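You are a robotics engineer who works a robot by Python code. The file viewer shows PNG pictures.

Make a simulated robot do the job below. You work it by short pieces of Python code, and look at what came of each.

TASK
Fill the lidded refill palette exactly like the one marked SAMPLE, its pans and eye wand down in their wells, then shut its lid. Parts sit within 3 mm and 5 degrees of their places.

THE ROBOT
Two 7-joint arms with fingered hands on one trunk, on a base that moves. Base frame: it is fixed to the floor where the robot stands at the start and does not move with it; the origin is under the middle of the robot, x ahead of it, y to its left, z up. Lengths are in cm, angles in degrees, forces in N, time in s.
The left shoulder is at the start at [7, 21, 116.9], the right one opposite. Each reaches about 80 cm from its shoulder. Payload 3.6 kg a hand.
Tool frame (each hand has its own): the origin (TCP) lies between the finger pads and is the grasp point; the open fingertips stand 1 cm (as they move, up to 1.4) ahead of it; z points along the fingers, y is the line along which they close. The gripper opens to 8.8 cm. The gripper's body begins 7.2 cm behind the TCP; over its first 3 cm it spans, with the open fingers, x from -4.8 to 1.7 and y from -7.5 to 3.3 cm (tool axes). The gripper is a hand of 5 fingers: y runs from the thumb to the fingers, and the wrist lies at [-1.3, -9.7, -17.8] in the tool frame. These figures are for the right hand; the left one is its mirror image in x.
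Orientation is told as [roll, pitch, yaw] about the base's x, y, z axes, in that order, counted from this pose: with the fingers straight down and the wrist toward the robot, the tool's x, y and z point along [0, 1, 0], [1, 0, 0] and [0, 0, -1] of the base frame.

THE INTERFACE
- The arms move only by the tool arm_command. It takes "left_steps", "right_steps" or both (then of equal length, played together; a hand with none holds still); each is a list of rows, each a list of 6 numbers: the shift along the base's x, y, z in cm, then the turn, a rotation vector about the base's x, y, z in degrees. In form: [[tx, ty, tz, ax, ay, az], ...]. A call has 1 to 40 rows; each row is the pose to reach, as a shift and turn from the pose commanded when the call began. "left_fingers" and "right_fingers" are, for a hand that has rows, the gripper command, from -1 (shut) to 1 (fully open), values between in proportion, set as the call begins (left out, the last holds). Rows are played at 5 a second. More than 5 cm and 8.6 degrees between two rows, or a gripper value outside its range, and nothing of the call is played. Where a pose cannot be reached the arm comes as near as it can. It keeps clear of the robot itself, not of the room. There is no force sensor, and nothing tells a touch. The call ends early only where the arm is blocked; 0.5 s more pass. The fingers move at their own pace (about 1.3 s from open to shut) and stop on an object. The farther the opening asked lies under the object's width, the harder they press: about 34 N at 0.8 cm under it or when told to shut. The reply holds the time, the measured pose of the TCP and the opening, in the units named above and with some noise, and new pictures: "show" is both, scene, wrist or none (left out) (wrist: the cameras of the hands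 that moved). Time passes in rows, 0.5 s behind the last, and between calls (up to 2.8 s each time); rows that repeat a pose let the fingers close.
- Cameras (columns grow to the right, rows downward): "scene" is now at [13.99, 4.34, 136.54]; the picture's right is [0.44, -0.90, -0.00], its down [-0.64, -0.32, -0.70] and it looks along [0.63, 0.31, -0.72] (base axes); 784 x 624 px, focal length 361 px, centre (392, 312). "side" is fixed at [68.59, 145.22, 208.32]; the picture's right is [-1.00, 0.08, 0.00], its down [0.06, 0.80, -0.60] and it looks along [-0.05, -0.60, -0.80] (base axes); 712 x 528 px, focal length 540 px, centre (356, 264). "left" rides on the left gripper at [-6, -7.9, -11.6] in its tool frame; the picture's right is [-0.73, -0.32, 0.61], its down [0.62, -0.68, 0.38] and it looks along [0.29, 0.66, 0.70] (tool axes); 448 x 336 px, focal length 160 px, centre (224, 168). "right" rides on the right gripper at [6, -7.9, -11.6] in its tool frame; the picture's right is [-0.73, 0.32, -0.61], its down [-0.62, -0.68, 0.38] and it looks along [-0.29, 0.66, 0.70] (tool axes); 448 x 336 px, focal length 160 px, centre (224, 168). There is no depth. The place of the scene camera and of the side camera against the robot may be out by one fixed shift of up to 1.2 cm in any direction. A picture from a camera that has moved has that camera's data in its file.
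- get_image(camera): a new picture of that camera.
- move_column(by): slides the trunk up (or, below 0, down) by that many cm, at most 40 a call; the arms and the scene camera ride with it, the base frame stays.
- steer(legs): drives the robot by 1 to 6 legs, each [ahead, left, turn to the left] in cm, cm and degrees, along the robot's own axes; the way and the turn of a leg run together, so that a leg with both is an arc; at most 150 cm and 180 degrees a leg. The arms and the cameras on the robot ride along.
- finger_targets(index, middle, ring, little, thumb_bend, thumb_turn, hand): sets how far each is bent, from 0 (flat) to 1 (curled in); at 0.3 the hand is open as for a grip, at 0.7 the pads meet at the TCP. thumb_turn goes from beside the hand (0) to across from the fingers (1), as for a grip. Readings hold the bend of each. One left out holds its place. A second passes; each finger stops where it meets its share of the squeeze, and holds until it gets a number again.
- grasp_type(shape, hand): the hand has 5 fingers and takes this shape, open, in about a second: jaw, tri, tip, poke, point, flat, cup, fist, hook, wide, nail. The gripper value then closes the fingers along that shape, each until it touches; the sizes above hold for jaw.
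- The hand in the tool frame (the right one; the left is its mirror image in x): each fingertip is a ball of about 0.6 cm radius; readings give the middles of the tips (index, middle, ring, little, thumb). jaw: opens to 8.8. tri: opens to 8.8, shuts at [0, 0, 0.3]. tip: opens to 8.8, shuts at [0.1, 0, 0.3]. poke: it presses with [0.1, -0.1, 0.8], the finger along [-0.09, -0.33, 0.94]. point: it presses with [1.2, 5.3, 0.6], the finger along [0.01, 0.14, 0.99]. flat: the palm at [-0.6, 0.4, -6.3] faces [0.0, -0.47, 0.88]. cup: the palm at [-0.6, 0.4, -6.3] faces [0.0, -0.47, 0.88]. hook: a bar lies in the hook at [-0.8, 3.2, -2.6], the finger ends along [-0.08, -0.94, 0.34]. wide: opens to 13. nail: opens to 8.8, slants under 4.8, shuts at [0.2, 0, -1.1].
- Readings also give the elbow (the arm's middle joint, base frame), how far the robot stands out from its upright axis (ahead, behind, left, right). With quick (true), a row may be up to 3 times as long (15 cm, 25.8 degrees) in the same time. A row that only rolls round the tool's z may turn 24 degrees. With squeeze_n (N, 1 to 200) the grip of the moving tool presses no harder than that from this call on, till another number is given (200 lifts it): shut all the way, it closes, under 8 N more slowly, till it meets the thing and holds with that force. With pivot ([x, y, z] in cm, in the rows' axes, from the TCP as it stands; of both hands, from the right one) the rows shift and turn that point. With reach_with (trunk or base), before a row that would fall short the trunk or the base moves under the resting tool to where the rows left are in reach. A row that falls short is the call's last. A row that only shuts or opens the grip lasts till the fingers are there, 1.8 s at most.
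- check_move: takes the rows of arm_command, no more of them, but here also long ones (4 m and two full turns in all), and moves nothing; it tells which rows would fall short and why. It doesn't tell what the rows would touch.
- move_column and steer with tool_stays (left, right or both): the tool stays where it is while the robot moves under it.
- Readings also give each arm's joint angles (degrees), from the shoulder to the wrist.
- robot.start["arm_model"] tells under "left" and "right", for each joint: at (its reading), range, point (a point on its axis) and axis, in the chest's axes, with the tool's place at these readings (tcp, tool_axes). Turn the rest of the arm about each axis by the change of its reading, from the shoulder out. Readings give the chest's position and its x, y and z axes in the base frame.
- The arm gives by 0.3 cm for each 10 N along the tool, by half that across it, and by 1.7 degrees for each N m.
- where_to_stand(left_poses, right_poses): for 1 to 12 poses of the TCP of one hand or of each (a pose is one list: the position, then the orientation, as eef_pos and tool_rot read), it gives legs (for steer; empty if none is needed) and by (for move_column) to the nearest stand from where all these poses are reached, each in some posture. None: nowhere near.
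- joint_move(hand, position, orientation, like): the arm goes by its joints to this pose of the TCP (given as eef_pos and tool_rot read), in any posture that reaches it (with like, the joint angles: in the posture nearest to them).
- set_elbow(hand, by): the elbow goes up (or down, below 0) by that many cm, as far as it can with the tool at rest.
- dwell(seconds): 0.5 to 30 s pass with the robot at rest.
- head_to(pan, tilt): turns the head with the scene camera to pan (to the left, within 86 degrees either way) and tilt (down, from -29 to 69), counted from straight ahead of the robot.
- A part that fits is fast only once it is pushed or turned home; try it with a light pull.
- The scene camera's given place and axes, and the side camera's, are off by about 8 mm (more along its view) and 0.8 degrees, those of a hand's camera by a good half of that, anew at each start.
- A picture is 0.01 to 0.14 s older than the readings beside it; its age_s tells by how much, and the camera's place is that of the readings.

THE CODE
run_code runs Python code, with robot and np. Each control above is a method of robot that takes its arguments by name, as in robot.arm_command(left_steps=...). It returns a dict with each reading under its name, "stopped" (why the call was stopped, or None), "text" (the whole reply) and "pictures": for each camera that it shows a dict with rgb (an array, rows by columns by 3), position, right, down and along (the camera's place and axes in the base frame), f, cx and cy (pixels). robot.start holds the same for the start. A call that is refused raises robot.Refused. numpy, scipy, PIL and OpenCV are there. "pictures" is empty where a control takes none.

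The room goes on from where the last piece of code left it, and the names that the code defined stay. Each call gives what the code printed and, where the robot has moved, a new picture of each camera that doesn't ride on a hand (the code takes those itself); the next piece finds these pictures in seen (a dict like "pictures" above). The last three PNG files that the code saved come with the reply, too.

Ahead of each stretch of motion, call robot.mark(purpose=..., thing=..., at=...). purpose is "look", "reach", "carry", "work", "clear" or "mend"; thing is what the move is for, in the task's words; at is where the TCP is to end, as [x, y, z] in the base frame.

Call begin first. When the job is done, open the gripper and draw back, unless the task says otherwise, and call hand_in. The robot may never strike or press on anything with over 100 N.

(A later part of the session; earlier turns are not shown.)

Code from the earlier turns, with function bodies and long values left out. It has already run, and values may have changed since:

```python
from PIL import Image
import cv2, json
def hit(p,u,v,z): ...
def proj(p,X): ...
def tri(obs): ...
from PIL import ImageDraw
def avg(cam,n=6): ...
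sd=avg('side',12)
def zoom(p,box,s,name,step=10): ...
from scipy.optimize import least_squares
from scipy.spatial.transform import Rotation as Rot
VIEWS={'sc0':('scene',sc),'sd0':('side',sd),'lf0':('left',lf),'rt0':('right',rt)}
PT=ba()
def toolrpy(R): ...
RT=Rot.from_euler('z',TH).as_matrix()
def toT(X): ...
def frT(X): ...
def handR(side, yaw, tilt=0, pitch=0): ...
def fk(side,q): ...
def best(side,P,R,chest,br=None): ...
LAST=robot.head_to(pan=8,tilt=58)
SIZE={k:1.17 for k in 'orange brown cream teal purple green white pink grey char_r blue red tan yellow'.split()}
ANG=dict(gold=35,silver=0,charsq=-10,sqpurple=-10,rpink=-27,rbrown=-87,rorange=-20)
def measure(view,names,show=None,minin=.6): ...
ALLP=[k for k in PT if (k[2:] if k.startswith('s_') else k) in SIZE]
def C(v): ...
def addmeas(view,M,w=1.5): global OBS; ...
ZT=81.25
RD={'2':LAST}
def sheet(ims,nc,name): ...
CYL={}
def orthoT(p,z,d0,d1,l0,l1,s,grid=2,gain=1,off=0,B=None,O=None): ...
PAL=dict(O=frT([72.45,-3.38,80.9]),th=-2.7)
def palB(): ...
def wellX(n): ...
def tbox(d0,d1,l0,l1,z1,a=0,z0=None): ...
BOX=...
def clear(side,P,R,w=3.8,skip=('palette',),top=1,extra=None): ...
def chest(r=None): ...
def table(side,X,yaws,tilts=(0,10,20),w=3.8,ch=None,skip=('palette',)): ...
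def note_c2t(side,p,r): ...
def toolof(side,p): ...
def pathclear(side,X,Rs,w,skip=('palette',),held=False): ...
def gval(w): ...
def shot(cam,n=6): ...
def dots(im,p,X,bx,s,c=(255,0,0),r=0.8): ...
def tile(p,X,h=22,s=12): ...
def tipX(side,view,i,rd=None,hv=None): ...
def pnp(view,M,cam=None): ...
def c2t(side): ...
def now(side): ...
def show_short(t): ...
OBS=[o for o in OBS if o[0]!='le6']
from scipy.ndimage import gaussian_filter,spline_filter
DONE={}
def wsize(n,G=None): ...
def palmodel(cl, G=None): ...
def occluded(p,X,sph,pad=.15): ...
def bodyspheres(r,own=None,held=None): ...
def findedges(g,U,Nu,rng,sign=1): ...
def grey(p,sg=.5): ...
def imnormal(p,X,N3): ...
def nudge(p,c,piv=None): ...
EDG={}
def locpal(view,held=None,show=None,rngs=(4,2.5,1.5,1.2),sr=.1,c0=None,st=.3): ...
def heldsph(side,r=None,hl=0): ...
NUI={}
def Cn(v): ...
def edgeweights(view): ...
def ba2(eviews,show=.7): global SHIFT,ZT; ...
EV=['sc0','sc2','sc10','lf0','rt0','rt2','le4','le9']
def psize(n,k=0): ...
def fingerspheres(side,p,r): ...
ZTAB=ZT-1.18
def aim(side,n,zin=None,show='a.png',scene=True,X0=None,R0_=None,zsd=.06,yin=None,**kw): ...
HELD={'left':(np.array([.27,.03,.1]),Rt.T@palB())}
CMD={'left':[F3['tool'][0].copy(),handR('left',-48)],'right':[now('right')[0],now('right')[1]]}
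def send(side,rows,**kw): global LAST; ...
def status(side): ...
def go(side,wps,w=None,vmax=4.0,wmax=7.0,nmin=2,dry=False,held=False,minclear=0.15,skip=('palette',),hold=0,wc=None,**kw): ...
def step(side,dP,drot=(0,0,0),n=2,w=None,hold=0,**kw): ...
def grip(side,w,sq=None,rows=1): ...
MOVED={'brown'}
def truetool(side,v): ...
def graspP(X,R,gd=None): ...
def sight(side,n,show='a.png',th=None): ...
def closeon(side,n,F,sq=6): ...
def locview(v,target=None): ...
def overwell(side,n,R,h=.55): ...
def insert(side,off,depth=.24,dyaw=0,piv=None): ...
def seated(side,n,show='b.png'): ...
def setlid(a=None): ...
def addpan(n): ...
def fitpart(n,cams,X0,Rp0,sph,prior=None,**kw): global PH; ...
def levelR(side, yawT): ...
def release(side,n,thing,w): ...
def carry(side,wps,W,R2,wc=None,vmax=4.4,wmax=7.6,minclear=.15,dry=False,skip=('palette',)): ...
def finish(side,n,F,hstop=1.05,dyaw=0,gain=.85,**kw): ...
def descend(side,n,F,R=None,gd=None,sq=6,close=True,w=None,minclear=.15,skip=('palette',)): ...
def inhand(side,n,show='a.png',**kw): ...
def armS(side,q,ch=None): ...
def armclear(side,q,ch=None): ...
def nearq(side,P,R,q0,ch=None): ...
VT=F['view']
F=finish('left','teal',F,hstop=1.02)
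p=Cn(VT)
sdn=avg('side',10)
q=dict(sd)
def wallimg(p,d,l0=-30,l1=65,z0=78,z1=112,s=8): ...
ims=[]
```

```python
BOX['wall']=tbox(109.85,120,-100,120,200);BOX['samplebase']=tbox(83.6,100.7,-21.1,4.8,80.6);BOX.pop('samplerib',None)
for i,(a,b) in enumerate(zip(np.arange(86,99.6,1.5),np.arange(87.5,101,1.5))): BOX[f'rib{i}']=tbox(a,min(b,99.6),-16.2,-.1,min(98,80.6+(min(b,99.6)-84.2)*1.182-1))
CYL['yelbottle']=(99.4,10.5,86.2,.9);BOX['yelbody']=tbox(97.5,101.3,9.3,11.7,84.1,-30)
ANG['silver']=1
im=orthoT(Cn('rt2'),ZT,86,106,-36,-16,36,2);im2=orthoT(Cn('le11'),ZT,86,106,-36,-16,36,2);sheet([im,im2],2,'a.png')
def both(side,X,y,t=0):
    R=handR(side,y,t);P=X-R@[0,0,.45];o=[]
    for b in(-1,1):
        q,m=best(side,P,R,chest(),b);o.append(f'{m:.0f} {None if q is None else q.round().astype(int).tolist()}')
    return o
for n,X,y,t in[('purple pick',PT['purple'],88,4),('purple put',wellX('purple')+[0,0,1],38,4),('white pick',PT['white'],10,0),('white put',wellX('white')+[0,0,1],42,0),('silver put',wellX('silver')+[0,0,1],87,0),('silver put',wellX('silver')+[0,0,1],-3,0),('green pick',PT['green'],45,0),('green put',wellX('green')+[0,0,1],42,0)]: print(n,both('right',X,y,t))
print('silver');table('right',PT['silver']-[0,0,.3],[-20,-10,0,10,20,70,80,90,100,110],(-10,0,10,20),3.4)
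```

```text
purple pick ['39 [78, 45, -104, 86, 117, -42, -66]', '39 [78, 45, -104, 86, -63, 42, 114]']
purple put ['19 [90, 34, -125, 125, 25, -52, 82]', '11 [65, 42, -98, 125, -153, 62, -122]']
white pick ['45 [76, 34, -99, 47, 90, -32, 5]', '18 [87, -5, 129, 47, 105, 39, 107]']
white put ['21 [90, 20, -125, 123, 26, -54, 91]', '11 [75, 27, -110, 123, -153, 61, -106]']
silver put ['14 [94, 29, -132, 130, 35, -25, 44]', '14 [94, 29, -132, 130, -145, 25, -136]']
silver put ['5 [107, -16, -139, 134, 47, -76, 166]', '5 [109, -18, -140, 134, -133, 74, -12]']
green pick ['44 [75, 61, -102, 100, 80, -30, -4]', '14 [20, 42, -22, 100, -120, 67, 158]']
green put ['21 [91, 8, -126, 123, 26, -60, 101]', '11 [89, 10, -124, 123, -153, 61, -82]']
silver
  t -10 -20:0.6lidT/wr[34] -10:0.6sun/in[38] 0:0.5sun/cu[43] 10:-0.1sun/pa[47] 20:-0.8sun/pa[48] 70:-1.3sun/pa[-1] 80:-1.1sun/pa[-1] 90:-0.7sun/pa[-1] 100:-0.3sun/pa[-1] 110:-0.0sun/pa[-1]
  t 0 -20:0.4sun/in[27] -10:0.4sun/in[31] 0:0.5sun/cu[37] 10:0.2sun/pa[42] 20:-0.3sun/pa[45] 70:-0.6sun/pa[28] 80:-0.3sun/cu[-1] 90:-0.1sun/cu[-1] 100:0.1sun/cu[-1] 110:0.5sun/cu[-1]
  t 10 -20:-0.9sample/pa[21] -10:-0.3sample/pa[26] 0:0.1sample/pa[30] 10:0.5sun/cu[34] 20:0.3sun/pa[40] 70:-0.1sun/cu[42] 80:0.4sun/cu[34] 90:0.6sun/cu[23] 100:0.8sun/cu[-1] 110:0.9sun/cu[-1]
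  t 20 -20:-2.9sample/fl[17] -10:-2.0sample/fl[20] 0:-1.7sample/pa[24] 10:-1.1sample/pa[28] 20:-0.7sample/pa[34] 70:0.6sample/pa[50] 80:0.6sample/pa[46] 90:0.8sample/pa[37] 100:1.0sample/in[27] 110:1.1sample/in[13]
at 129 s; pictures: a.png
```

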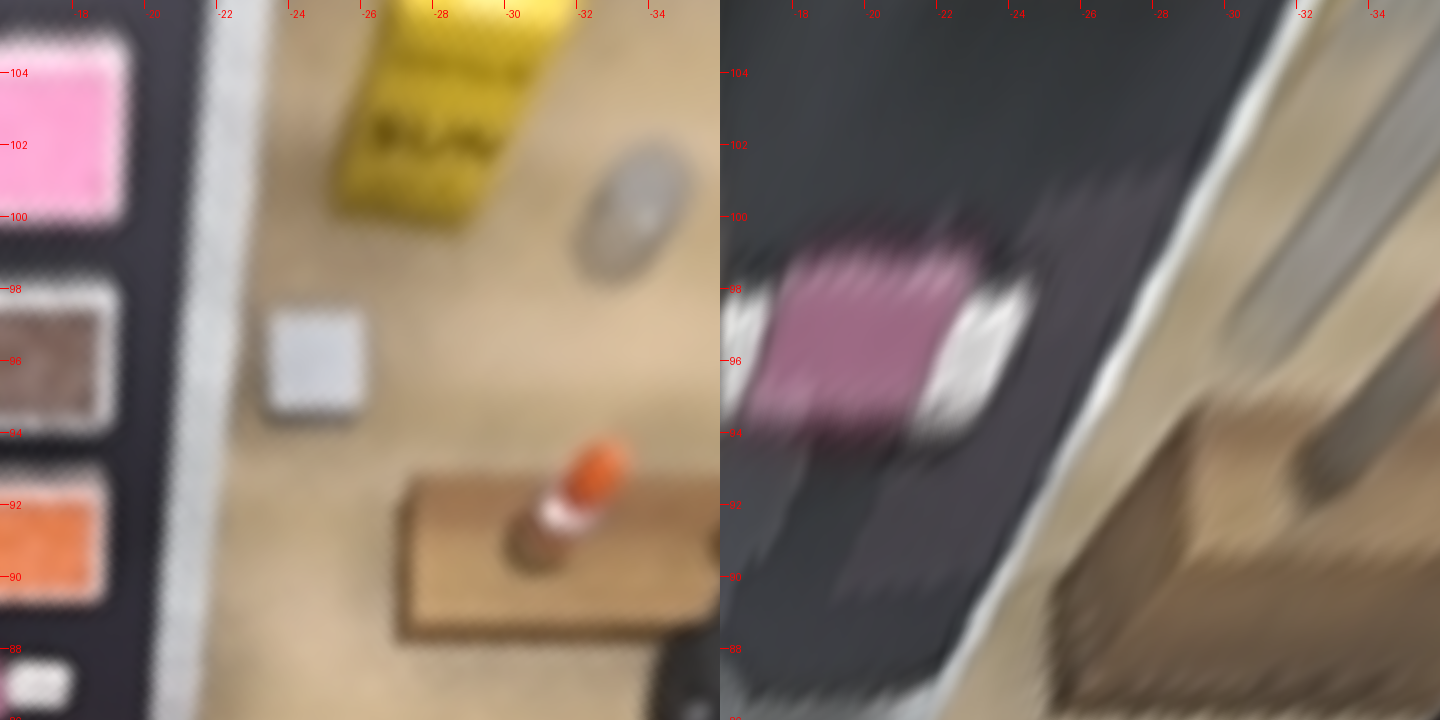

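```python
BOX['sun']=tbox(100.4,102.6,-29.5,-25.4,88.4,-5)
def chk(side,poses):
    P0_,R0_=CMD[side];rows=[np.r_[P-P0_,np.degrees(Rot.from_matrix(R@R0_.T).as_rotvec())].round(2).tolist() for P,R in poses]
    return robot.check_move(**{side+'_steps':rows})['text'].split('\n')[0]
def hp(side,X,y,t=0,h=0): return (np.array(X)+[0,0,h],handR(side,y,t))
s='right'
seq=[hp(s,frT([82,-30,104]),50),hp(s,PT['purple'],88,4,14),hp(s,PT['purple'],88,4),hp(s,frT([82,-31,92]),80,4),hp(s,frT([70,-30,92]),60,4),hp(s,wellX('purple'),38,4,6),hp(s,wellX('purple'),38,4,1),hp(s,frT([70,-31,93]),40),hp(s,PT['white'],15,0,12),hp(s,PT['white'],15),hp(s,PT['white'],15,0,12),hp(s,frT([70,-31,93]),40),hp(s,wellX('white'),42,0,6),hp(s,wellX('white'),42,0,1),hp(s,frT([70,-31,93]),40),hp(s,PT['silver'],0,0,20),hp(s,PT['silver'],0),hp(s,PT['silver'],0,0,20)]
for k in(3,7,10,14,18): print(k,chk(s,seq[:k]))
```

```text
3 right hand would fall short: row 1, 2, 3 (row 1: joint 7 at its end (1 is at the shoulder); short by 1.1 cm and 7.0 degrees; another posture of the arm reaches the last pose; with reach_with the robot looks for a place from which the rows are in reach)
7 right hand would fall short: row 1, 2, 3, 4, 5 (row 1: joint 7 at its end (1 is at the shoulder); short by 1.1 cm and 7.0 degrees; another posture of the arm reaches the last pose; with reach_with the robot looks for a place from which the rows are in reach)
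10 right hand would fall short: row 1, 2, 3, 4, 5, 9, 10 (row 1: joint 7 at its end (1 is at the shoulder); short by 1.1 cm and 7.0 degrees; another posture of the arm reaches the last pose; with reach_with the robot looks for a place from which the rows are in reach)
14 right hand would fall short: row 1, 2, 3, 4, 5, 9, 10, 11 (row 1: joint 7 at its end (1 is at the shoulder); short by 1.1 cm and 7.0 degrees; another posture of the arm reaches the last pose; with reach_with the robot looks for a place from which the rows are in reach)
18 right hand would fall short: row 1, 2, 3, 4, 5, 9, 10, 11 (row 1: joint 7 at its end (1 is at the shoulder); short by 1.1 cm and 7.0 degrees; another posture of the arm reaches the last pose; with reach_with the robot looks for a place from which the rows are in reach)
at 129 s; pictures: scene, side
```

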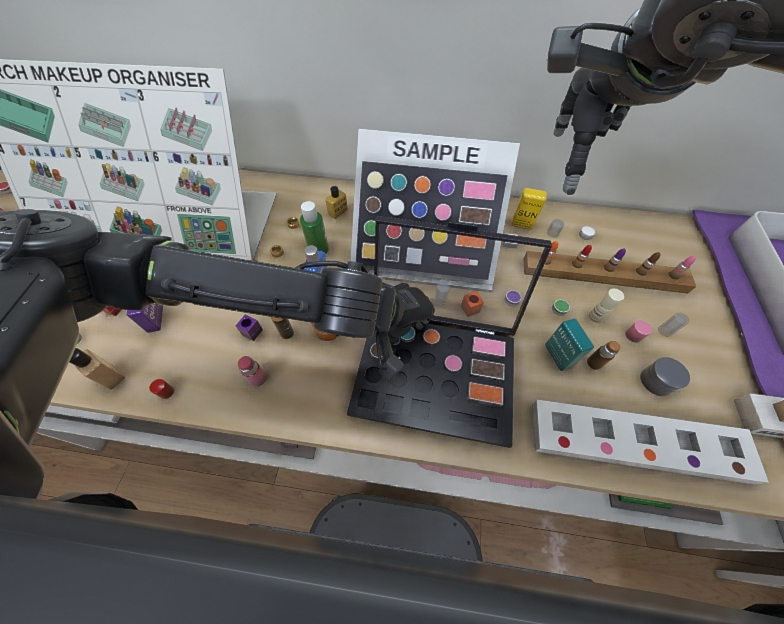

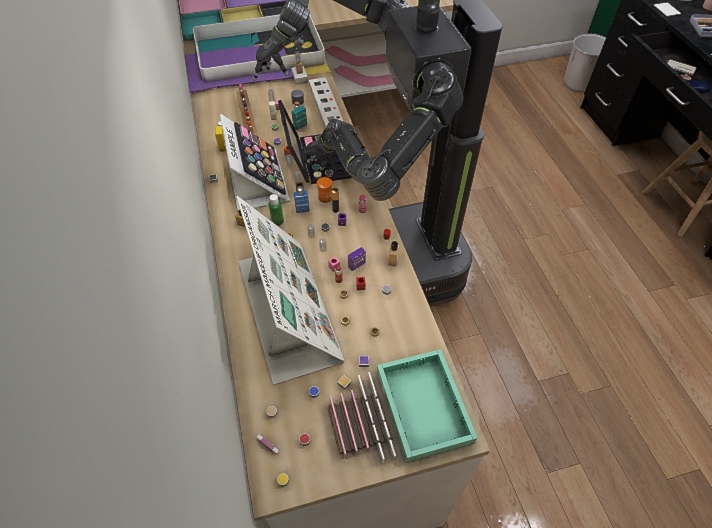

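```python
Pj,Rj=frT([82,-31,106]),handR('right',62,0)
q0=np.array(LAST['right_joint angles']);qj=nearq('right',Pj,Rj,np.array([95,45,-95,105,85,-65,0.]));print(qj.round())
cp,cR=chest();o=[]
for t in np.linspace(0,1,11):
    q=q0+(qj-q0)*t;p_,T_,_,_=fk('right',q);o.append((toT(cR@p_+cp).round().tolist(),clear('right',cR@p_+cp,cR@T_,8.8)[0]))
print(o)
robot.mark(purpose='clear',thing='teal round pan',at=frT([74,27,95]).round(1).tolist())
P,R=CMD['left']
go('left',[(P+frT([-.2,0,3]),R),(frT([71,1,91]),handR('left',-46,4)),(frT([75,15,94]),handR('left',-28,0)),(frT([74,27,95]),handR('left',-10,0))],minclear=.1)
robot.mark(purpose='reach',thing='purple round pan',at=PT['purple'].round(1).tolist())
LAST=robot.joint_move(hand='right',position=Pj.round(2).tolist(),orientation=toolrpy(Rj).round(2).tolist(),like=qj.round(1).tolist())
print(LAST['stopped'],LAST['time_s'],LAST['right_joint angles']);CMD['right']=[Pj,Rj];P,R=now('right');print(toT(P-Pj).round(2),toolrpy(RT.T@R).round(1))
v=shot('right',8);zoom(VIEWS[v][1],(0,0,448,336),3,'a.png',20)
```

```text
[ 95.  61. -84. 101. 108. -65. -23.]
[([81.0, -22.0, 109.0], 10.62), ([77.0, -16.0, 109.0], 8.21), ([74.0, -11.0, 114.0], 11.54), ([75.0, -8.0, 121.0], 17.0), ([79.0, -10.0, 127.0], 21.28), ([86.0, -14.0, 131.0], 22.51), ([92.0, -20.0, 129.0], 16.63), ([96.0, -26.0, 123.0], 12.98), ([95.0, -30.0, 116.0], 13.19), ([90.0, -32.0, 109.0], 13.6), ([82.0, -31.0, 106.0], 8.83)]
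rows 13 clear ((0.25, 'w_teal', 'thumb'), '0/50') 
left T [74.26 27.02 94.8 ] err [ 0.26  0.02 -0.2   0.05  0.16  0.16] w 3.33 q [77, 94, -86, 124, 69, -48, 28] elb [ 38.  42. 117.] tips [0.01, 2.45, 0.44] [0.0, -2.41, 0.33] t 132.4
None 137.1 [91.0, 61.6, -78.3, 101.9, 106.5, -67.6, -22.3]
[-0.14 -0.04 -0.07] [-0.   0.1 62.2]
at 137 s; pictures: scene, side, a.png
```

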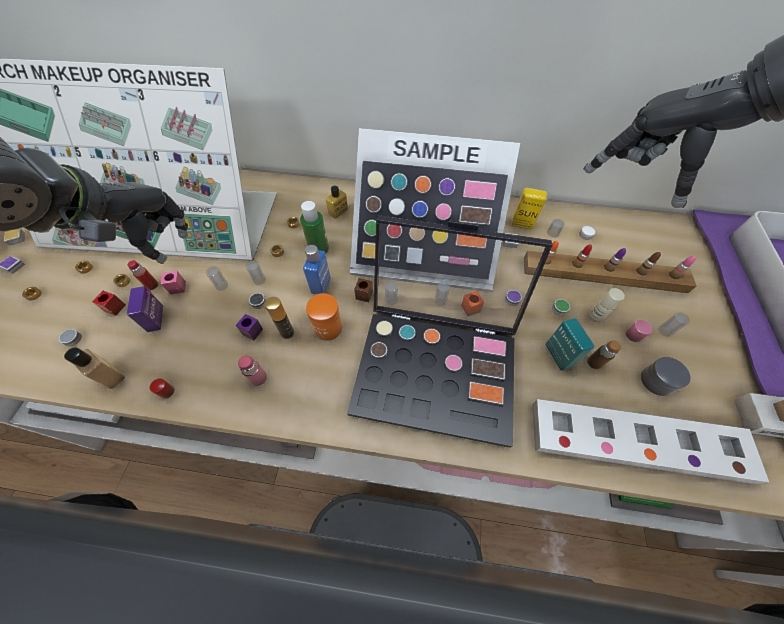

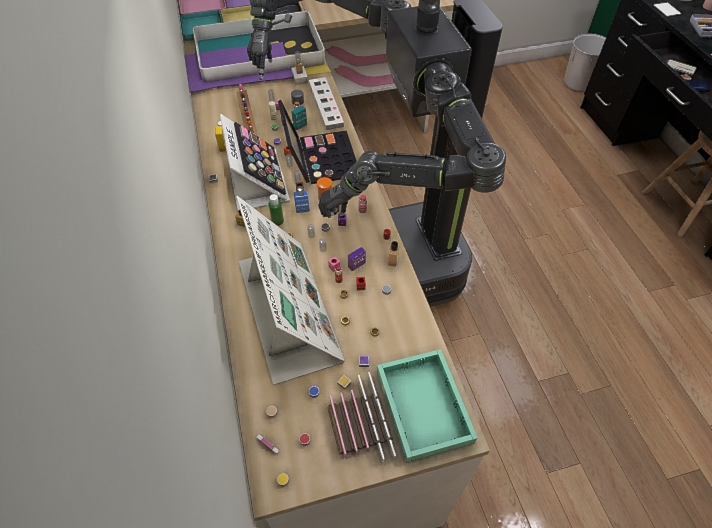

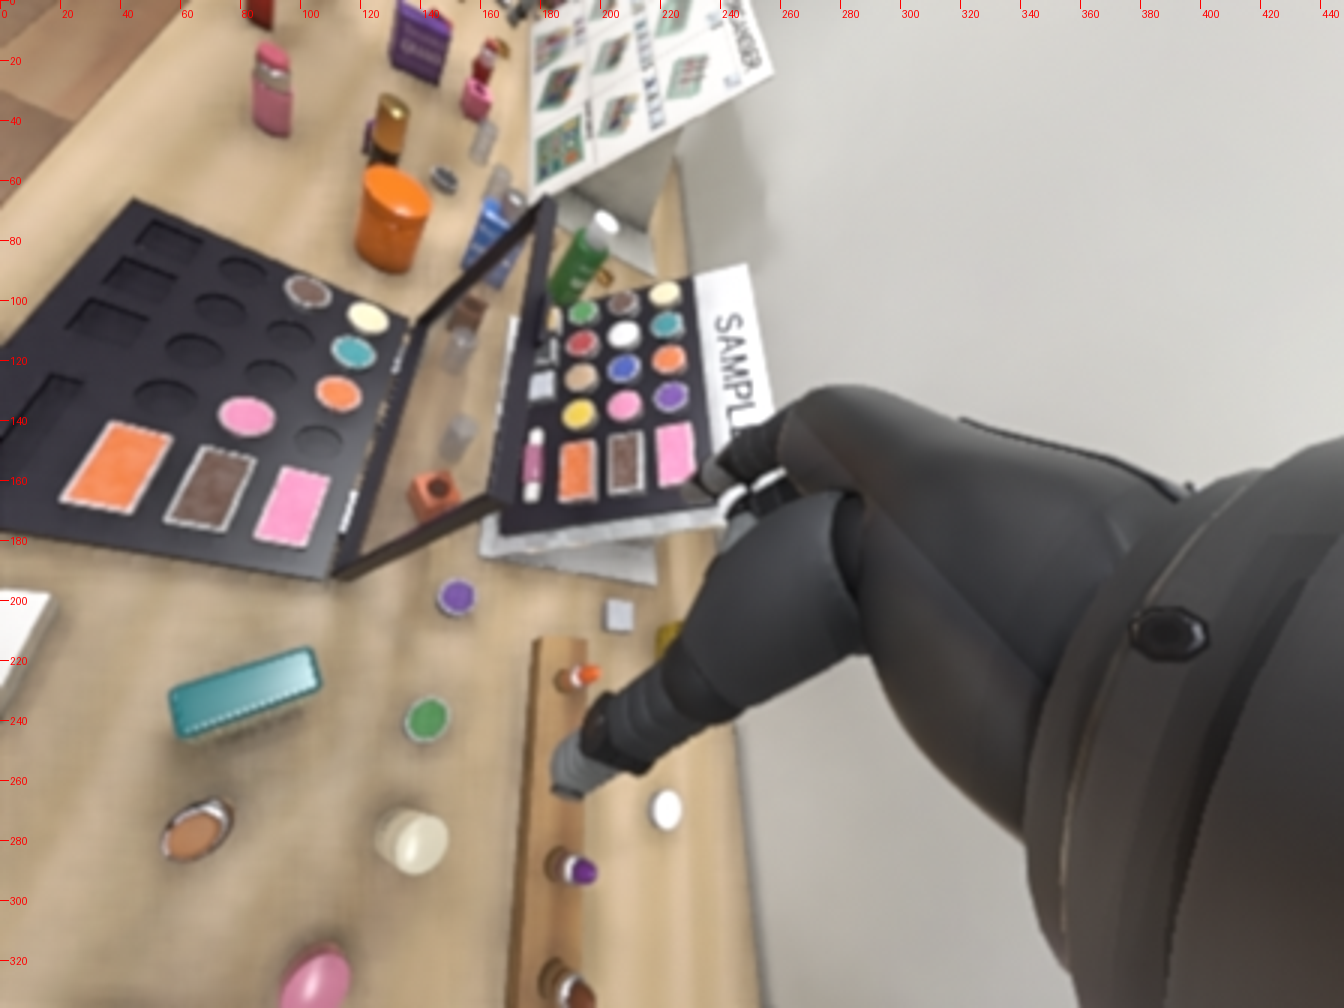

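```python
VR=v;vs=shot('scene',10);vl=shot('left',8)
def regpans():
    for n in DONE:
        if 'w_'+n not in PT and n!='wand':
            PT['w_'+n]=wellX(n)+[0,0,.82];SIZE['w_'+n]=SIZE[n];ANG['w_'+n]=PAL['th'];ALLP.append('w_'+n)
regpans()
ST=[k for k in ALLP if k not in MOVED]
for vv in(VR,vs,vl):
    M=measure(vv,ST,None,.8);addmeas(vv,M);print(vv,len(M))
for vv in('le83','le76','le68','le57','le48','le39'):
    ok=[k for k in ALLP if k.startswith('s_') or (k.startswith('w_') and k[2:] in EDG[vv]['done'])]
    addmeas(vv,measure(vv,ok,None,.9))
for vv in(VR,vs): print(locpal(vv,None,rngs=(3,2,1.5,1.2))[1:])
EV=EV+[VR,vs,'le83','le76','le68','le57','le48','le39']
ba2(EV,show=1)
for n in DONE: print(n,((PT['w_'+n]-wellX(n))@palB()).round(2),sum(o[1]=='w_'+n for o in OBS),end='; ')
p=Cn(VR)
print([toT(hit(p,a/3,b/3,87.9)).round(1) for a,b in[(170,692),(314,648),(320,688),(180,738)]])
```

```text
ri84 17
sc85 25
le86 5
(array([ 0.41809836,  0.19993367, -0.1132521 ,  0.02552404,  0.40037732,
        0.02677232]), 605, 0.16503609987782797)
(array([ 0.02374196,  0.02945585, -0.10925427, -0.02908103, -0.0060774 ,
        0.01438665]), 687, 0.1476297975027489)
scene [-0.12  0.42  1.43  0.11  0.34 -0.03] [0.48 0.39 0.43 0.08 0.07 0.07]
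side [-0.11  0.08  0.33  0.5  -0.18 -0.34] [0.46 0.38 0.33 0.14 0.17 0.13]
left [ 0.16  0.   -0.33 -0.09 -0.1  -0.27] [0.05 0.04 0.09 0.06 0.05 0.06]
right [ 0.35  0.05  0.34  0.   -0.16  0.26] [0.07 0.08 0.11 0.09 0.09 0.08]
shift [-0.15  0.15 -0.07] pan top 81.27 0.09 pal [72.47 -3.37 81.01] -2.86 {'r': 1.347, 'sq': 1.362, 'rc': 2.548, 'wl': 3.395, 'ww': 0.655, 'x0': -14.443, 'x1': 2.75, 'y0': -21.082, 'y1': 2.481, 't': 0.891} [  0. -17.   0.] [-11.7  -15.49   0.  ]
le39 [-0.02 -0.05  0.02 -0.01 -0.    0.01] 5 med 0.05 []
le4 [ 0.08  0.13  0.03 -0.    0.01  0.08] 16 med 0.08 []
le48 [-0.   -0.05  0.01 -0.01 -0.02  0.02] 0 med  []
le57 [-0.03 -0.07  0.05 -0.03  0.    0.06] 0 med  []
le6 [-0.09 -0.14 -0.03  0.01 -0.01 -0.18] 11 med 0.06 []
le68 [-0.14  0.03 -0.06  0.02 -0.   -0.05] 0 med  []
le76 [ 0.03 -0.02 -0.02  0.02 -0.01 -0.01] 2 med 0.1 []
le83 [ 0.05  0.06 -0.03 -0.01 -0.03  0.01] 7 med 0.03 []
le86 [-0.01 -0.12  0.05 -0.01 -0.01 -0.03] 5 med 0.03 []
le9 [ 0.05  0.13  0.02  0.04 -0.   -0.1 ] 8 med 0.03 []
lf0 [-0.06 -0.   -0.02 -0.04  0.06  0.01] 28 med 0.17 []
lf2 [ 0.02 -0.09 -0.04 -0.06 -0.01  0.02] 21 med 0.08 []
ri84 [ 0.16  0.14  0.01  0.02 -0.   -0.01] 17 med 0.1 []
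rt0 [-0.03 -0.    0.04 -0.    0.01 -0.02] 18 med 0.21 [('lTR', 1.0)]
rt2 [-0.04  0.05  0.01  0.    0.    0.03] 19 med 0.09 []
sc0 [ 0.02  0.03  0.   -0.   -0.02  0.  ] 35 med 0.12 [('green', 1.1)]
sc10 [ 0.01  0.   -0.02  0.    0.   -0.01] 0 med  []
sc2 [ 0.01  0.01  0.02 -0.01  0.01 -0.  ] 29 med 0.08 []
sc5 [-0.    0.01  0.01 -0.    0.    0.  ] 24 med 0.07 []
sc85 [ 0.01 -0.01 -0.02  0.02 -0.01  0.  ] 24 med 0.06 []
sd0 [ 0. -0. -0. -0.  0.  0.] 36 med 0.27 []
fix [('le4', [-1.0, 0.0]), ('le4', [0.1, 0.3]), ('lf2', [-0.0, 0.9]), ('lf2', [0.2, -0.5]), ('sc5', [-0.1, 1.0]), ('sc5', [0.6, 0.9]), ('sc2', [-1.3, -0.8]), ('sc2', [1.2, 0.7]), ('sc2', [0.5, -1.1]), ('rt2', [-0.1, 0.8]), ('rt2', [-0.8, -1.1])]
brown [-0.05  0.01  0.8 ] 4; orange [ 0.06 -0.04  0.83] 3; cream [-0.01 -0.06  0.88] 2; rbrown [ 0.03 -0.01  0.82] 4; rpink [ 0.05 -0.09  0.96] 2; rorange [0.05 0.1  0.84] 4; pink [-0.01 -0.03  0.86] 3; teal [-0.06 -0.02  0.86] 1; [array([ 70. , -32. ,  87.9]), array([ 74.4, -30. ,  87.9]), array([ 75.1, -31.8,  87.9]), array([ 70.8, -33.8,  87.9])]
at 137 s; pictures: none, as the robot has not moved
```

```python
ZTAB=ZT-1.18;setlid()
CYL.pop('tealbox');BOX['tealbox']=tbox(70.1,75.1,-33,-30.8,88,24.5)
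X,e=tri([(Cn(VR),435/3,488/3),(Cn('rt2'),346/3,684/3),(Cn('sc2'),945/2,597/2)]);print('block',toT(X).round(1),e)
robot.mark(purpose='reach',thing='purple round pan',at=PT['purple'].round(1).tolist())
R2=handR('right',90,4);G=graspP(PT['purple'],R2);print(clear('right',G,R2,3.7,top=4))
wps=[(frT([83,-29,96]),handR('right',84,3)),(G+frT([.2,-1,7]),R2),(G+[0,0,2.4],R2)]
go('right',wps,w=3.7,vmax=3.6)
F=sight('right','purple');print(armclear('right',LAST['right_joint angles']))
zoom(VIEWS[F['view']][1],(0,0,448,336),2.5,'c.png',0)
```

```text
block [ 79.4 -17.4  83.1] [0.23810719775775918, 0.061731092091533636, 0.23837182616065708]
[(1.21, 'samplebase', 'index'), (1.63, 'sample', 'curled'), (1.72, 'samplepal', 'curled'), (2.0, 'lidglass', 'palm')]
rows 9 clear ((0.47, 'lidglass', 'palm'), '38/50') 
right T [ 82.4  -24.82  83.81] err [ 0.05 -0.07  0.12  0.22  0.26 -0.1 ] w 3.52 q [68, 47, -84, 87, 106, -54, -63] elb [ 59. -51. 108.] tips [0.02, 2.36, 0.43] [0.04, -2.55, 0.19] t 139.3
ri87 c [ 0.17  0.06  0.   -0.05 -0.02  0.01] lm 11 | part T [ 82.37 -24.73  81.27] moved [0.   0.02 0.  ] yaw -0.0 [-0.21] [60] 0.06 | tool-cmd [ 0.14 -0.05  0.05]
(5.5, 'lidT')
at 139 s; pictures: scene, side, a.png, c.png
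```

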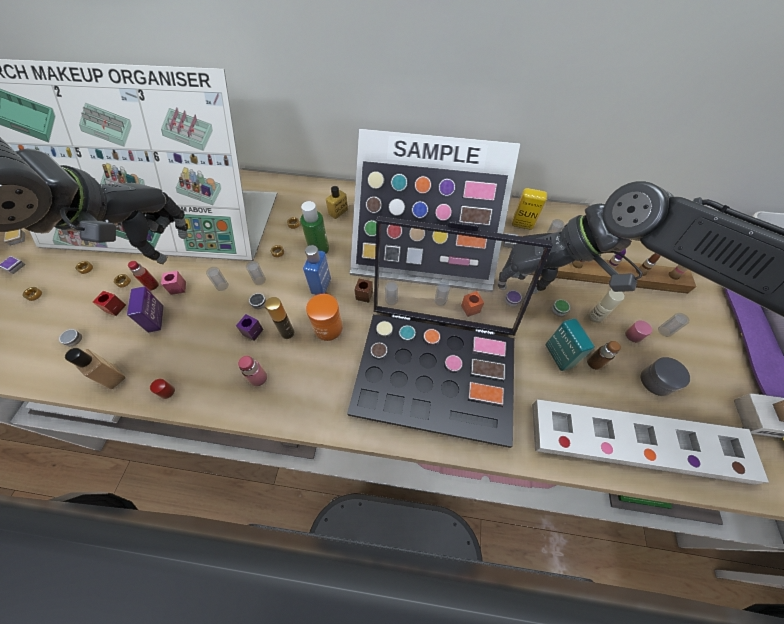

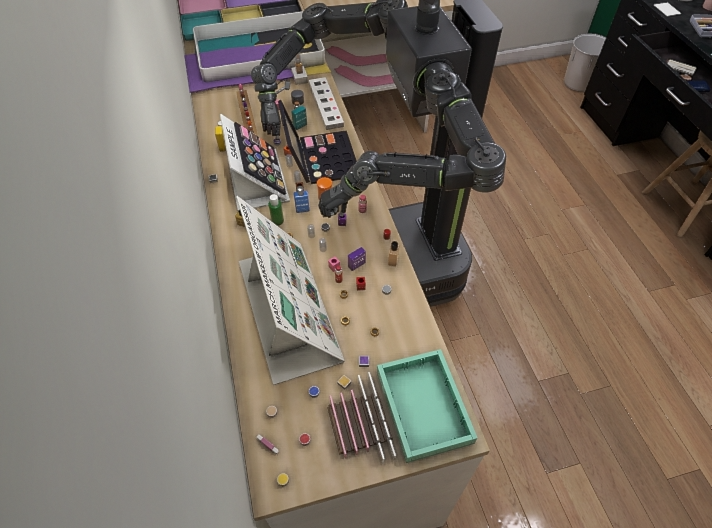

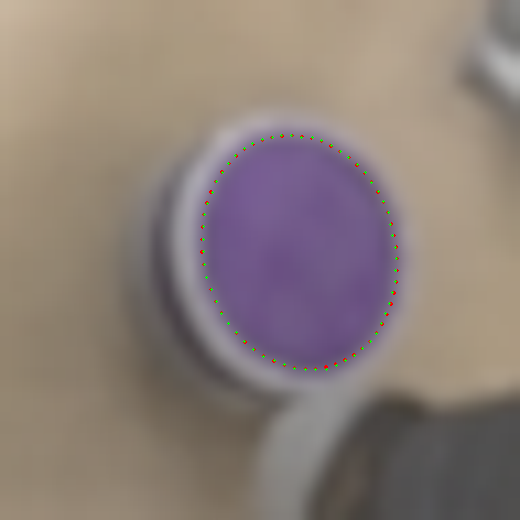

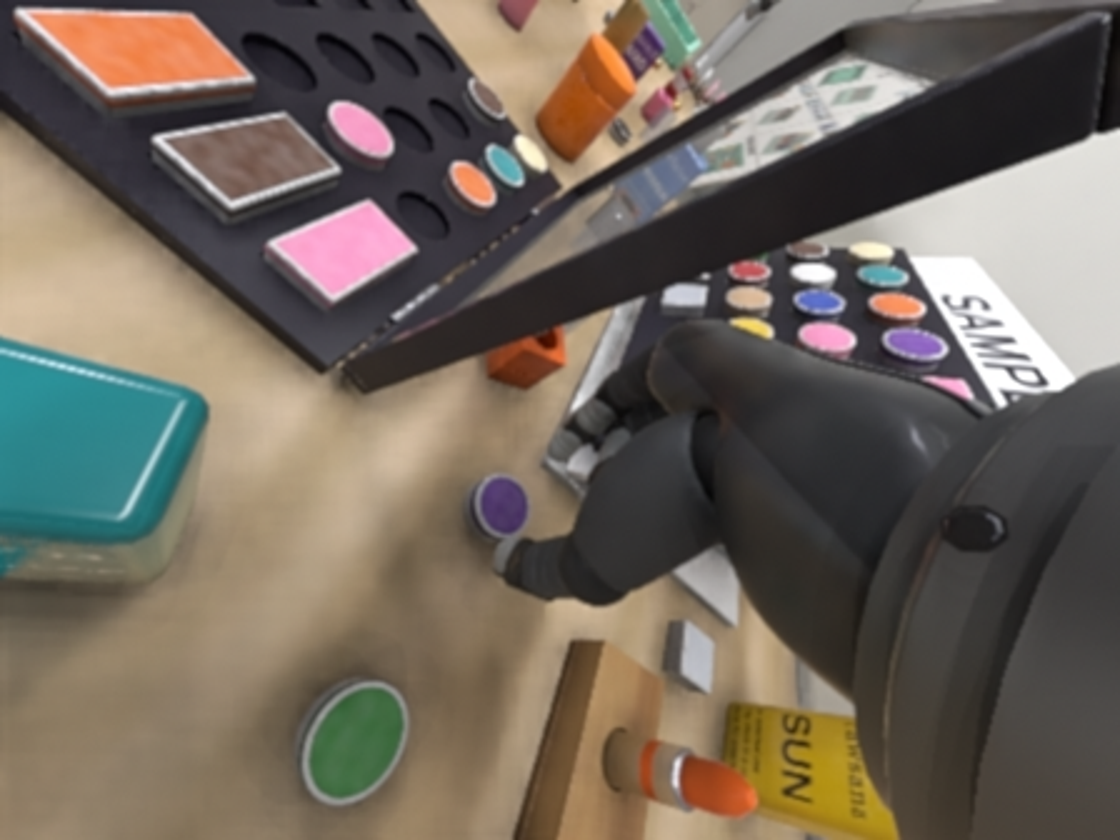

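```python
PROUD=.83
def fixpans(view):
    # places of the seated pans from a clear head picture, at their common height
    regpans();p,c,ne,e=_locpal(view,None,rngs=(2.5,1.5,1.2));M=measure(view,['w_'+n for n in DONE if n!='wand'],None,.9);p0=C(view)
    for k,f in M.items():
        X=hit(p,*proj(p0,f['X']),PAL['O'][2]+PROUD)
        if k not in GOODW: PT[k]=X;GOODW.add(k)
    print({k[2:]:((hit(p,*proj(p0,f['X']),PAL['O'][2]+PROUD)-wellX(k[2:]))@palB())[:2].round(2).tolist() for k,f in M.items()})
GOODW=set();_locpal=locpal
def locpal(view,held=None,show=None,rngs=(4,2.5,1.5,1.2),sr=.1,c0=None,st=.3):
    p,c,ne,e=_locpal(view,held,show,rngs,sr,c0,st);p0=C(view);E=EDG[view]
    sph=bodyspheres(RD[view],VIEWS[view][0],held)[:-1];names=[k for k in ALLP if k.startswith('s_') or k in GOODW]
    M={k:f for k,f in measure(view,names,None,.92).items() if abs(f['g']+.1)<.13 and (PT[k]-p0['position'])@p0['along']>3}
    if not M: return p,c,ne,e
    Xl,Nl,K=palmodel(E['cl']);X=(Xl@palB().T+PAL['O'])[E['ok']];Ue=E['U'][E['ok']];n=E['n'][E['ok']];w=E['w'][E['ok']]
    XL=np.array([PT[k] for k in M]);UL=np.array([proj(p0,f['X']) for f in M.values()])
    sg=np.hypot(.12,.03*p0['f']/np.linalg.norm(XL-p0['position'],axis=1))[:,None]
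    f=lambda c:np.concatenate([((proj(nudge(p0,c),X)-Ue)*n).sum(1)*w/.25]+[((proj(nudge(p0,c),XL)-UL)/sg).ravel()]*6+[np.r_[c[:3]/st,c[3:]/sr]]*9)
    c2=least_squares(f,c,loss='cauchy',f_scale=1.5,x_scale=.1).x
    return nudge(p0,c2),c2,ne+1000*len(M),e
fixpans(vs)
descend('right','purple',F,gd=.28)
assert 1.6<LAST['right_width']<2.7 and HELD['right'][0][2]<.22
robot.mark(purpose='carry',thing='purple round pan',at=(wellX('purple')+[0,0,.9]).round(1).tolist())
P,R=CMD['right'];R2=handR('right',38,4);HELD['right']=(HELD['right'][0],R.T@RT);W=overwell('right','purple',R2,.5)
wps=[(P+frT([0,-.3,2.5]),R),(frT([82,-30,90.5]),R),(frT([77,-32,91.5]),handR('right',80,4)),(frT([70,-29,91.5]),handR('right',62,4)),(frT([69,-19,88]),handR('right',42,4)),(W+frT([-.5,0,3.2]),R2)]
carry('right',wps,W,R2,dry=True)
```

```text
{'brown': [-0.08, -0.01], 'orange': [0.04, -0.04], 'cream': [0.0, -0.06], 'rbrown': [0.01, -0.01], 'rorange': [0.03, 0.1], 'teal': [-0.04, 0.04]}
rows 4 clear ((1.31, 'samplebase', 'index'), '48/50') 
right T [ 82.22 -24.75  81.29] err [-0.02 -0.05  0.01  0.13  0.18 -0.04] w 3.52 q [66, 46, -86, 85, 106, -51, -65] elb [ 59. -51. 108.] tips [0.02, 2.36, 0.43] [0.04, -2.55, 0.19] t 140.6
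right T [ 82.23 -24.77  81.29] err [-0.02 -0.07  0.01  0.12  0.18 -0.07] w 2.01 q [66, 46, -86, 85, 106, -51, -65] elb [ 59. -51. 107.] tips [0.14, 1.47, 0.41] [-0.03, -1.9, 0.29] t 141.8
ri88 c [ 0.1   0.09 -0.01 -0.05  0.03 -0.02] lm 7 in hand [-0.08 -0.08  0.06] tilt 2.0 [-0.18] [35] 0.09 tool-cmd [ 0.01 -0.1   0.04]
rows 17 clear ((0.79, 'lidglass', 'palm'), '8/51')
at 142 s; pictures: scene, side, b.png
```

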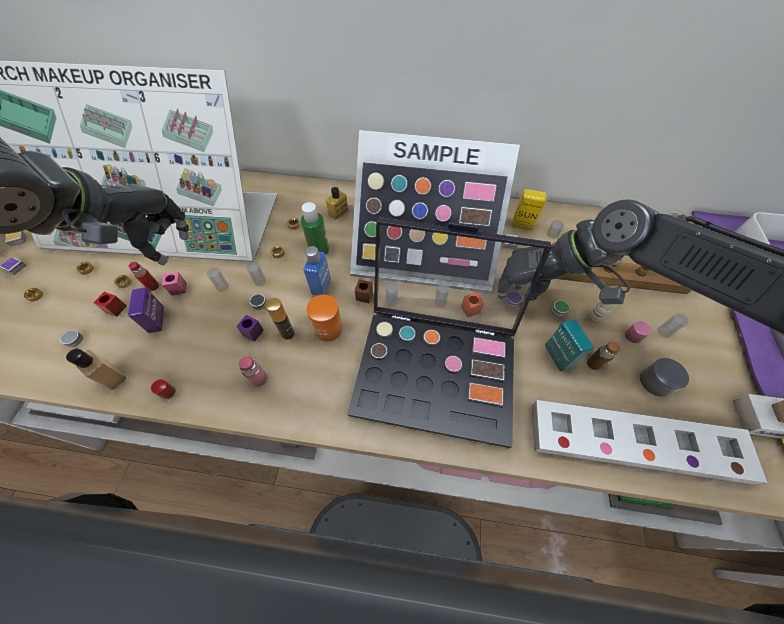

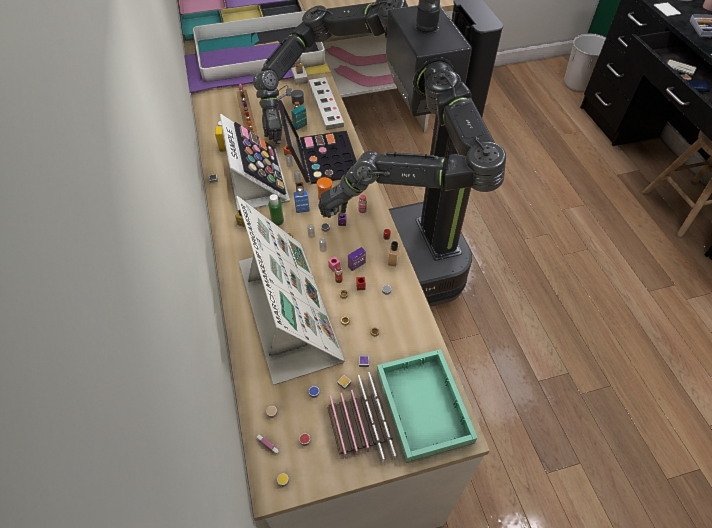

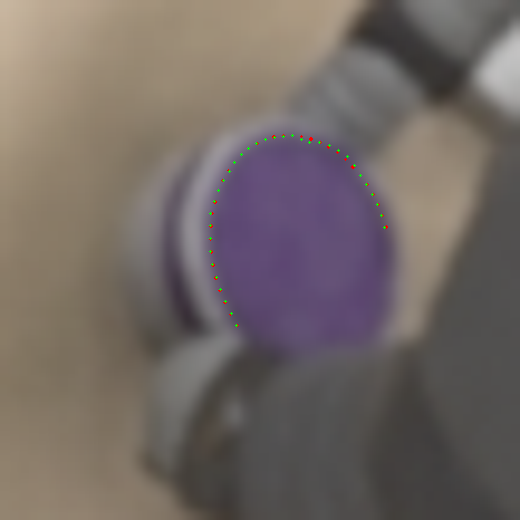

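```python
wps[0]=(P+frT([.2,-1.0,2.6]),R);wps[1]=(frT([82.3,-30.5,90.5]),R)
carry('right',wps,W,R2,vmax=3.6)
F=aim('right','purple',tiltsd=4);HELD['right']=F['hand']
```

```text
rows 18 clear ((0.79, 'lidglass', 'curled'), '50/51') 
right T [ 71.84 -15.02  82.89] err [-0.05 -0.07  0.12 -0.14 -0.19  0.39] w 1.94 q [58, 43, -89, 126, 27, -65, 52] elb [ 58. -50. 104.] tips [0.04, 1.44, 0.48] [0.03, -1.72, 0.18] t 145.9
ri89 c[ 0.03  0.05 -0.06 -0.02  0.07 -0.03] n12370 e0.16 | sc90 c[-0.05 -0.02 -0.04] n10622 e0.16
 bottom-well [-0.09 -0.03  0.55] normal [ 0.017 -0.025  1.   ] yaw -48.8 in hand [-0.09 -0.1   0.07] was [-0.08 -0.08  0.06] g [-0.19 -0.17] [30, 17, 29, 19] rms 0.1 tool rel well [-0.06  0.08  1.81]
at 146 s; pictures: scene, side, a.png
```

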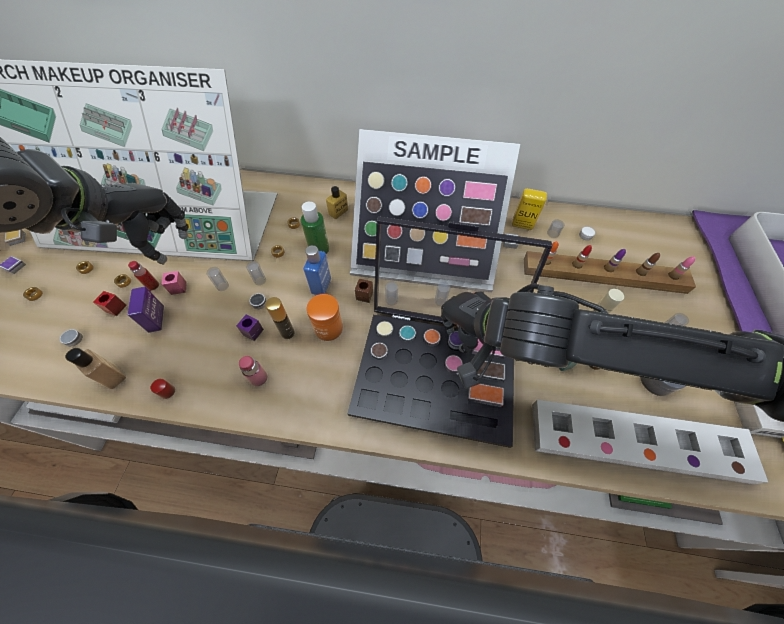

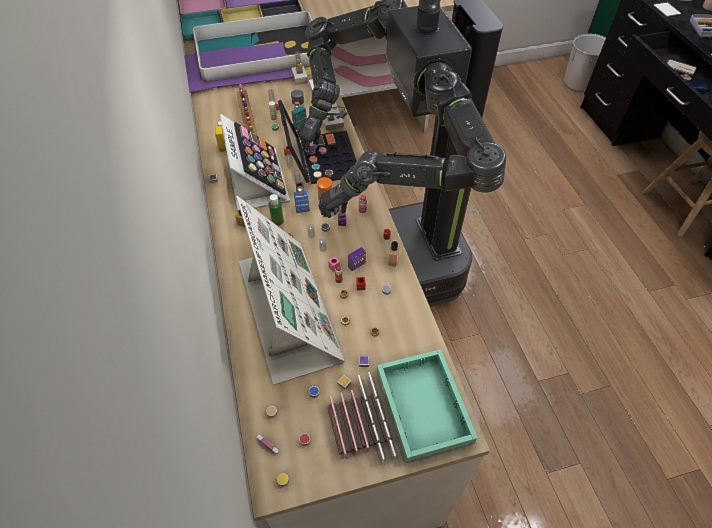

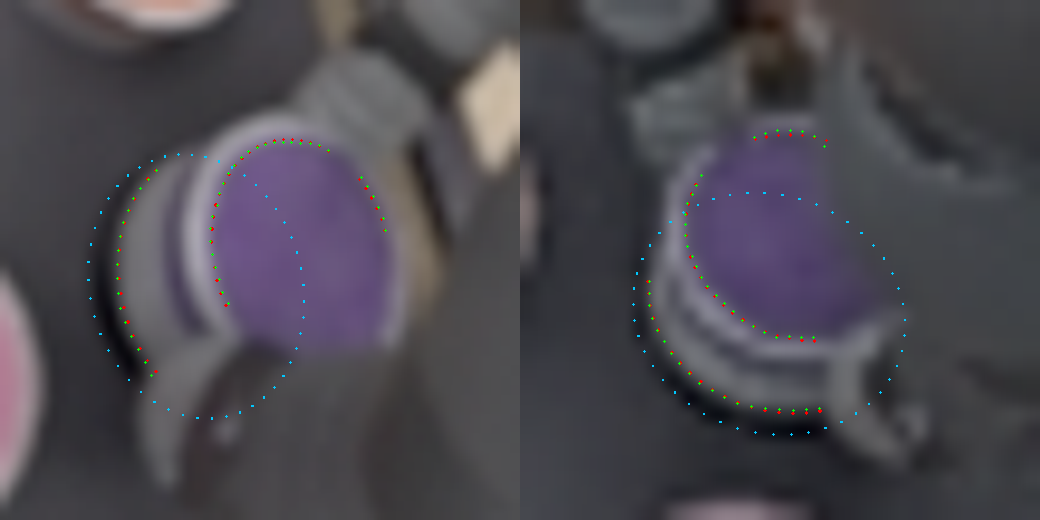

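```python
F=finish('right','purple',F,hstop=1.04)
if np.hypot(*F['off'][:2])<.11 and F['off'][2]<-.06 and F['tilt']<4.5: print(release('right','purple','purple round pan',3.4))
```

```text
right T [ 71.99 -14.82  82.13] err [ 0.02  0.11  0.13 -0.05 -0.13  0.35] w 1.94 q [57, 42, -89, 125, 26, -64, 52] elb [ 59. -50. 103.] tips [0.04, 1.44, 0.48] [0.03, -1.72, 0.18] t 146.7
ri91 c[-0.03 -0.   -0.03 -0.09  0.04 -0.01] n12340 e0.19 | sc92 c[-0.06 -0.01 -0.05] n10599 e0.14
 bottom-well [-0.05  0.07 -0.04] normal [ 0.085 -0.07   0.994] yaw -48.8 in hand [-0.17 -0.13  0.01] was [-0.09 -0.1   0.07] g [-0.18 -0.17] [30, 31] rms 0.06 tool rel well [0.03 0.2  1.15]
at 147 s; pictures: scene, side, a.png
```

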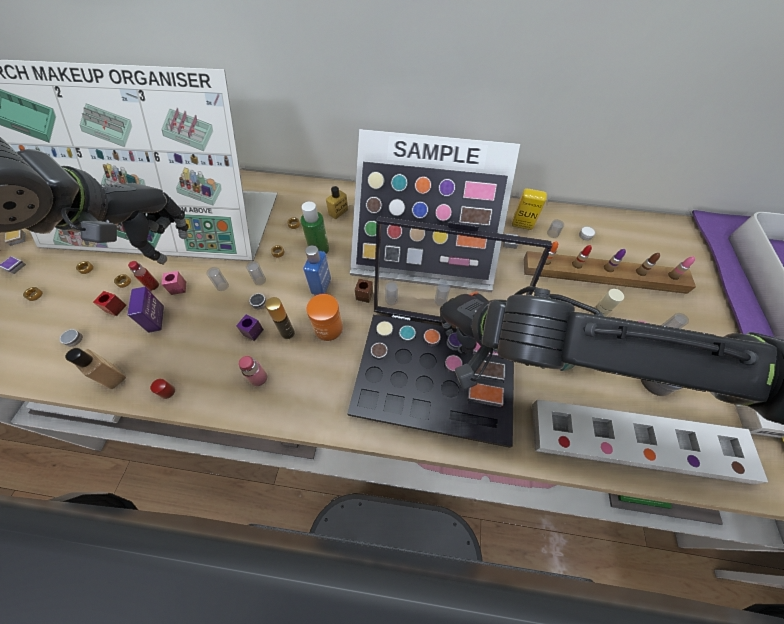

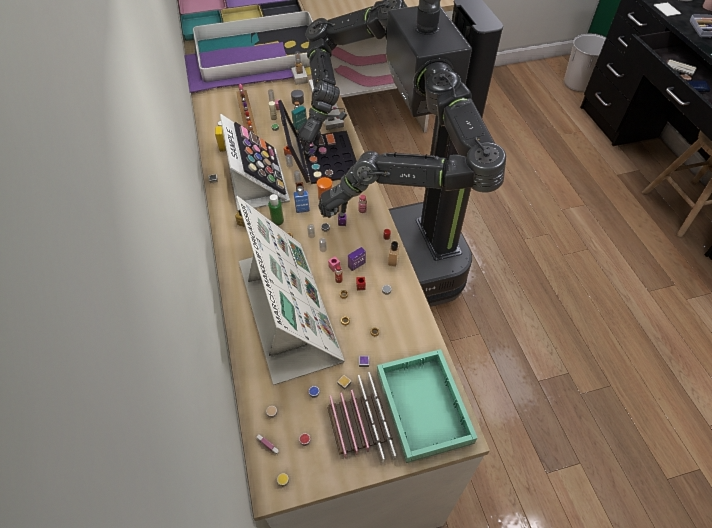

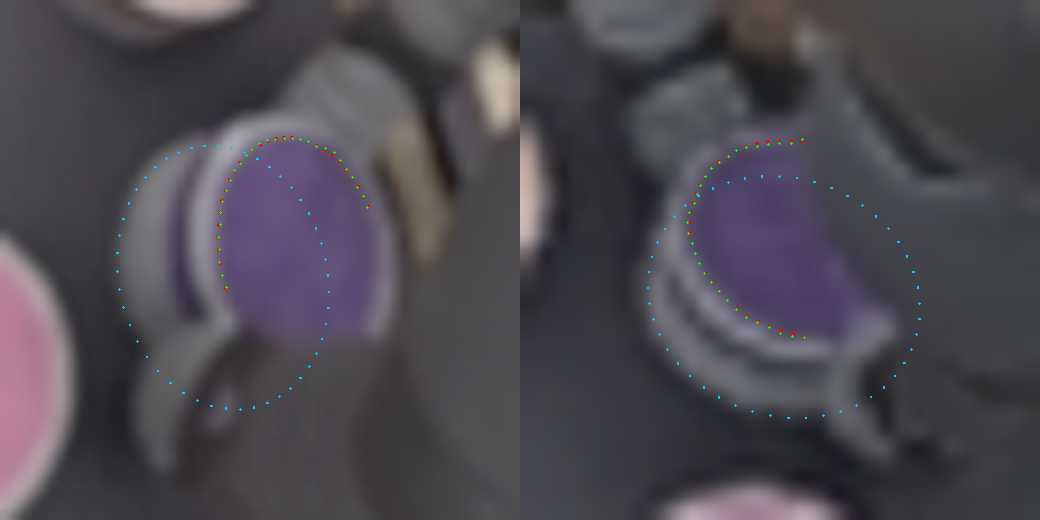

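```python
d=palB()@[.06,-.13,0]
send('right',[[d[0],d[1],0,0,0,0],[d[0],d[1],-.1,0,0,0]]);status('right')
F=aim('right','purple',tiltsd=6,bottom=False,zsd=.04);HELD['right']=F['hand']
```

```text
right T [ 72.04 -14.88  82.25] err [ 0.02  0.18  0.34 -0.04 -0.15  0.01] w 1.94 q [58, 42, -90, 124, 26, -64, 53] elb [ 58. -49. 104.] tips [0.04, 1.44, 0.48] [-0.02, -1.8, 0.24] t 147.5
ri93 c[ 0.02 -0.   -0.11  0.03  0.   -0.06] n12335 e0.17 | sc94 c[-0.05 -0.02 -0.04] n10601 e0.16
 bottom-well [-0.02  0.06 -0.07] normal [ 0.046 -0.048  0.998] yaw -49.2 in hand [-0.08 -0.17  0.01] was [-0.17 -0.13  0.01] g [-0.17 -0.18] [33, 33] rms 0.08 tool rel well [0.11 0.17 1.13]
at 148 s; pictures: scene, side, a.png
```

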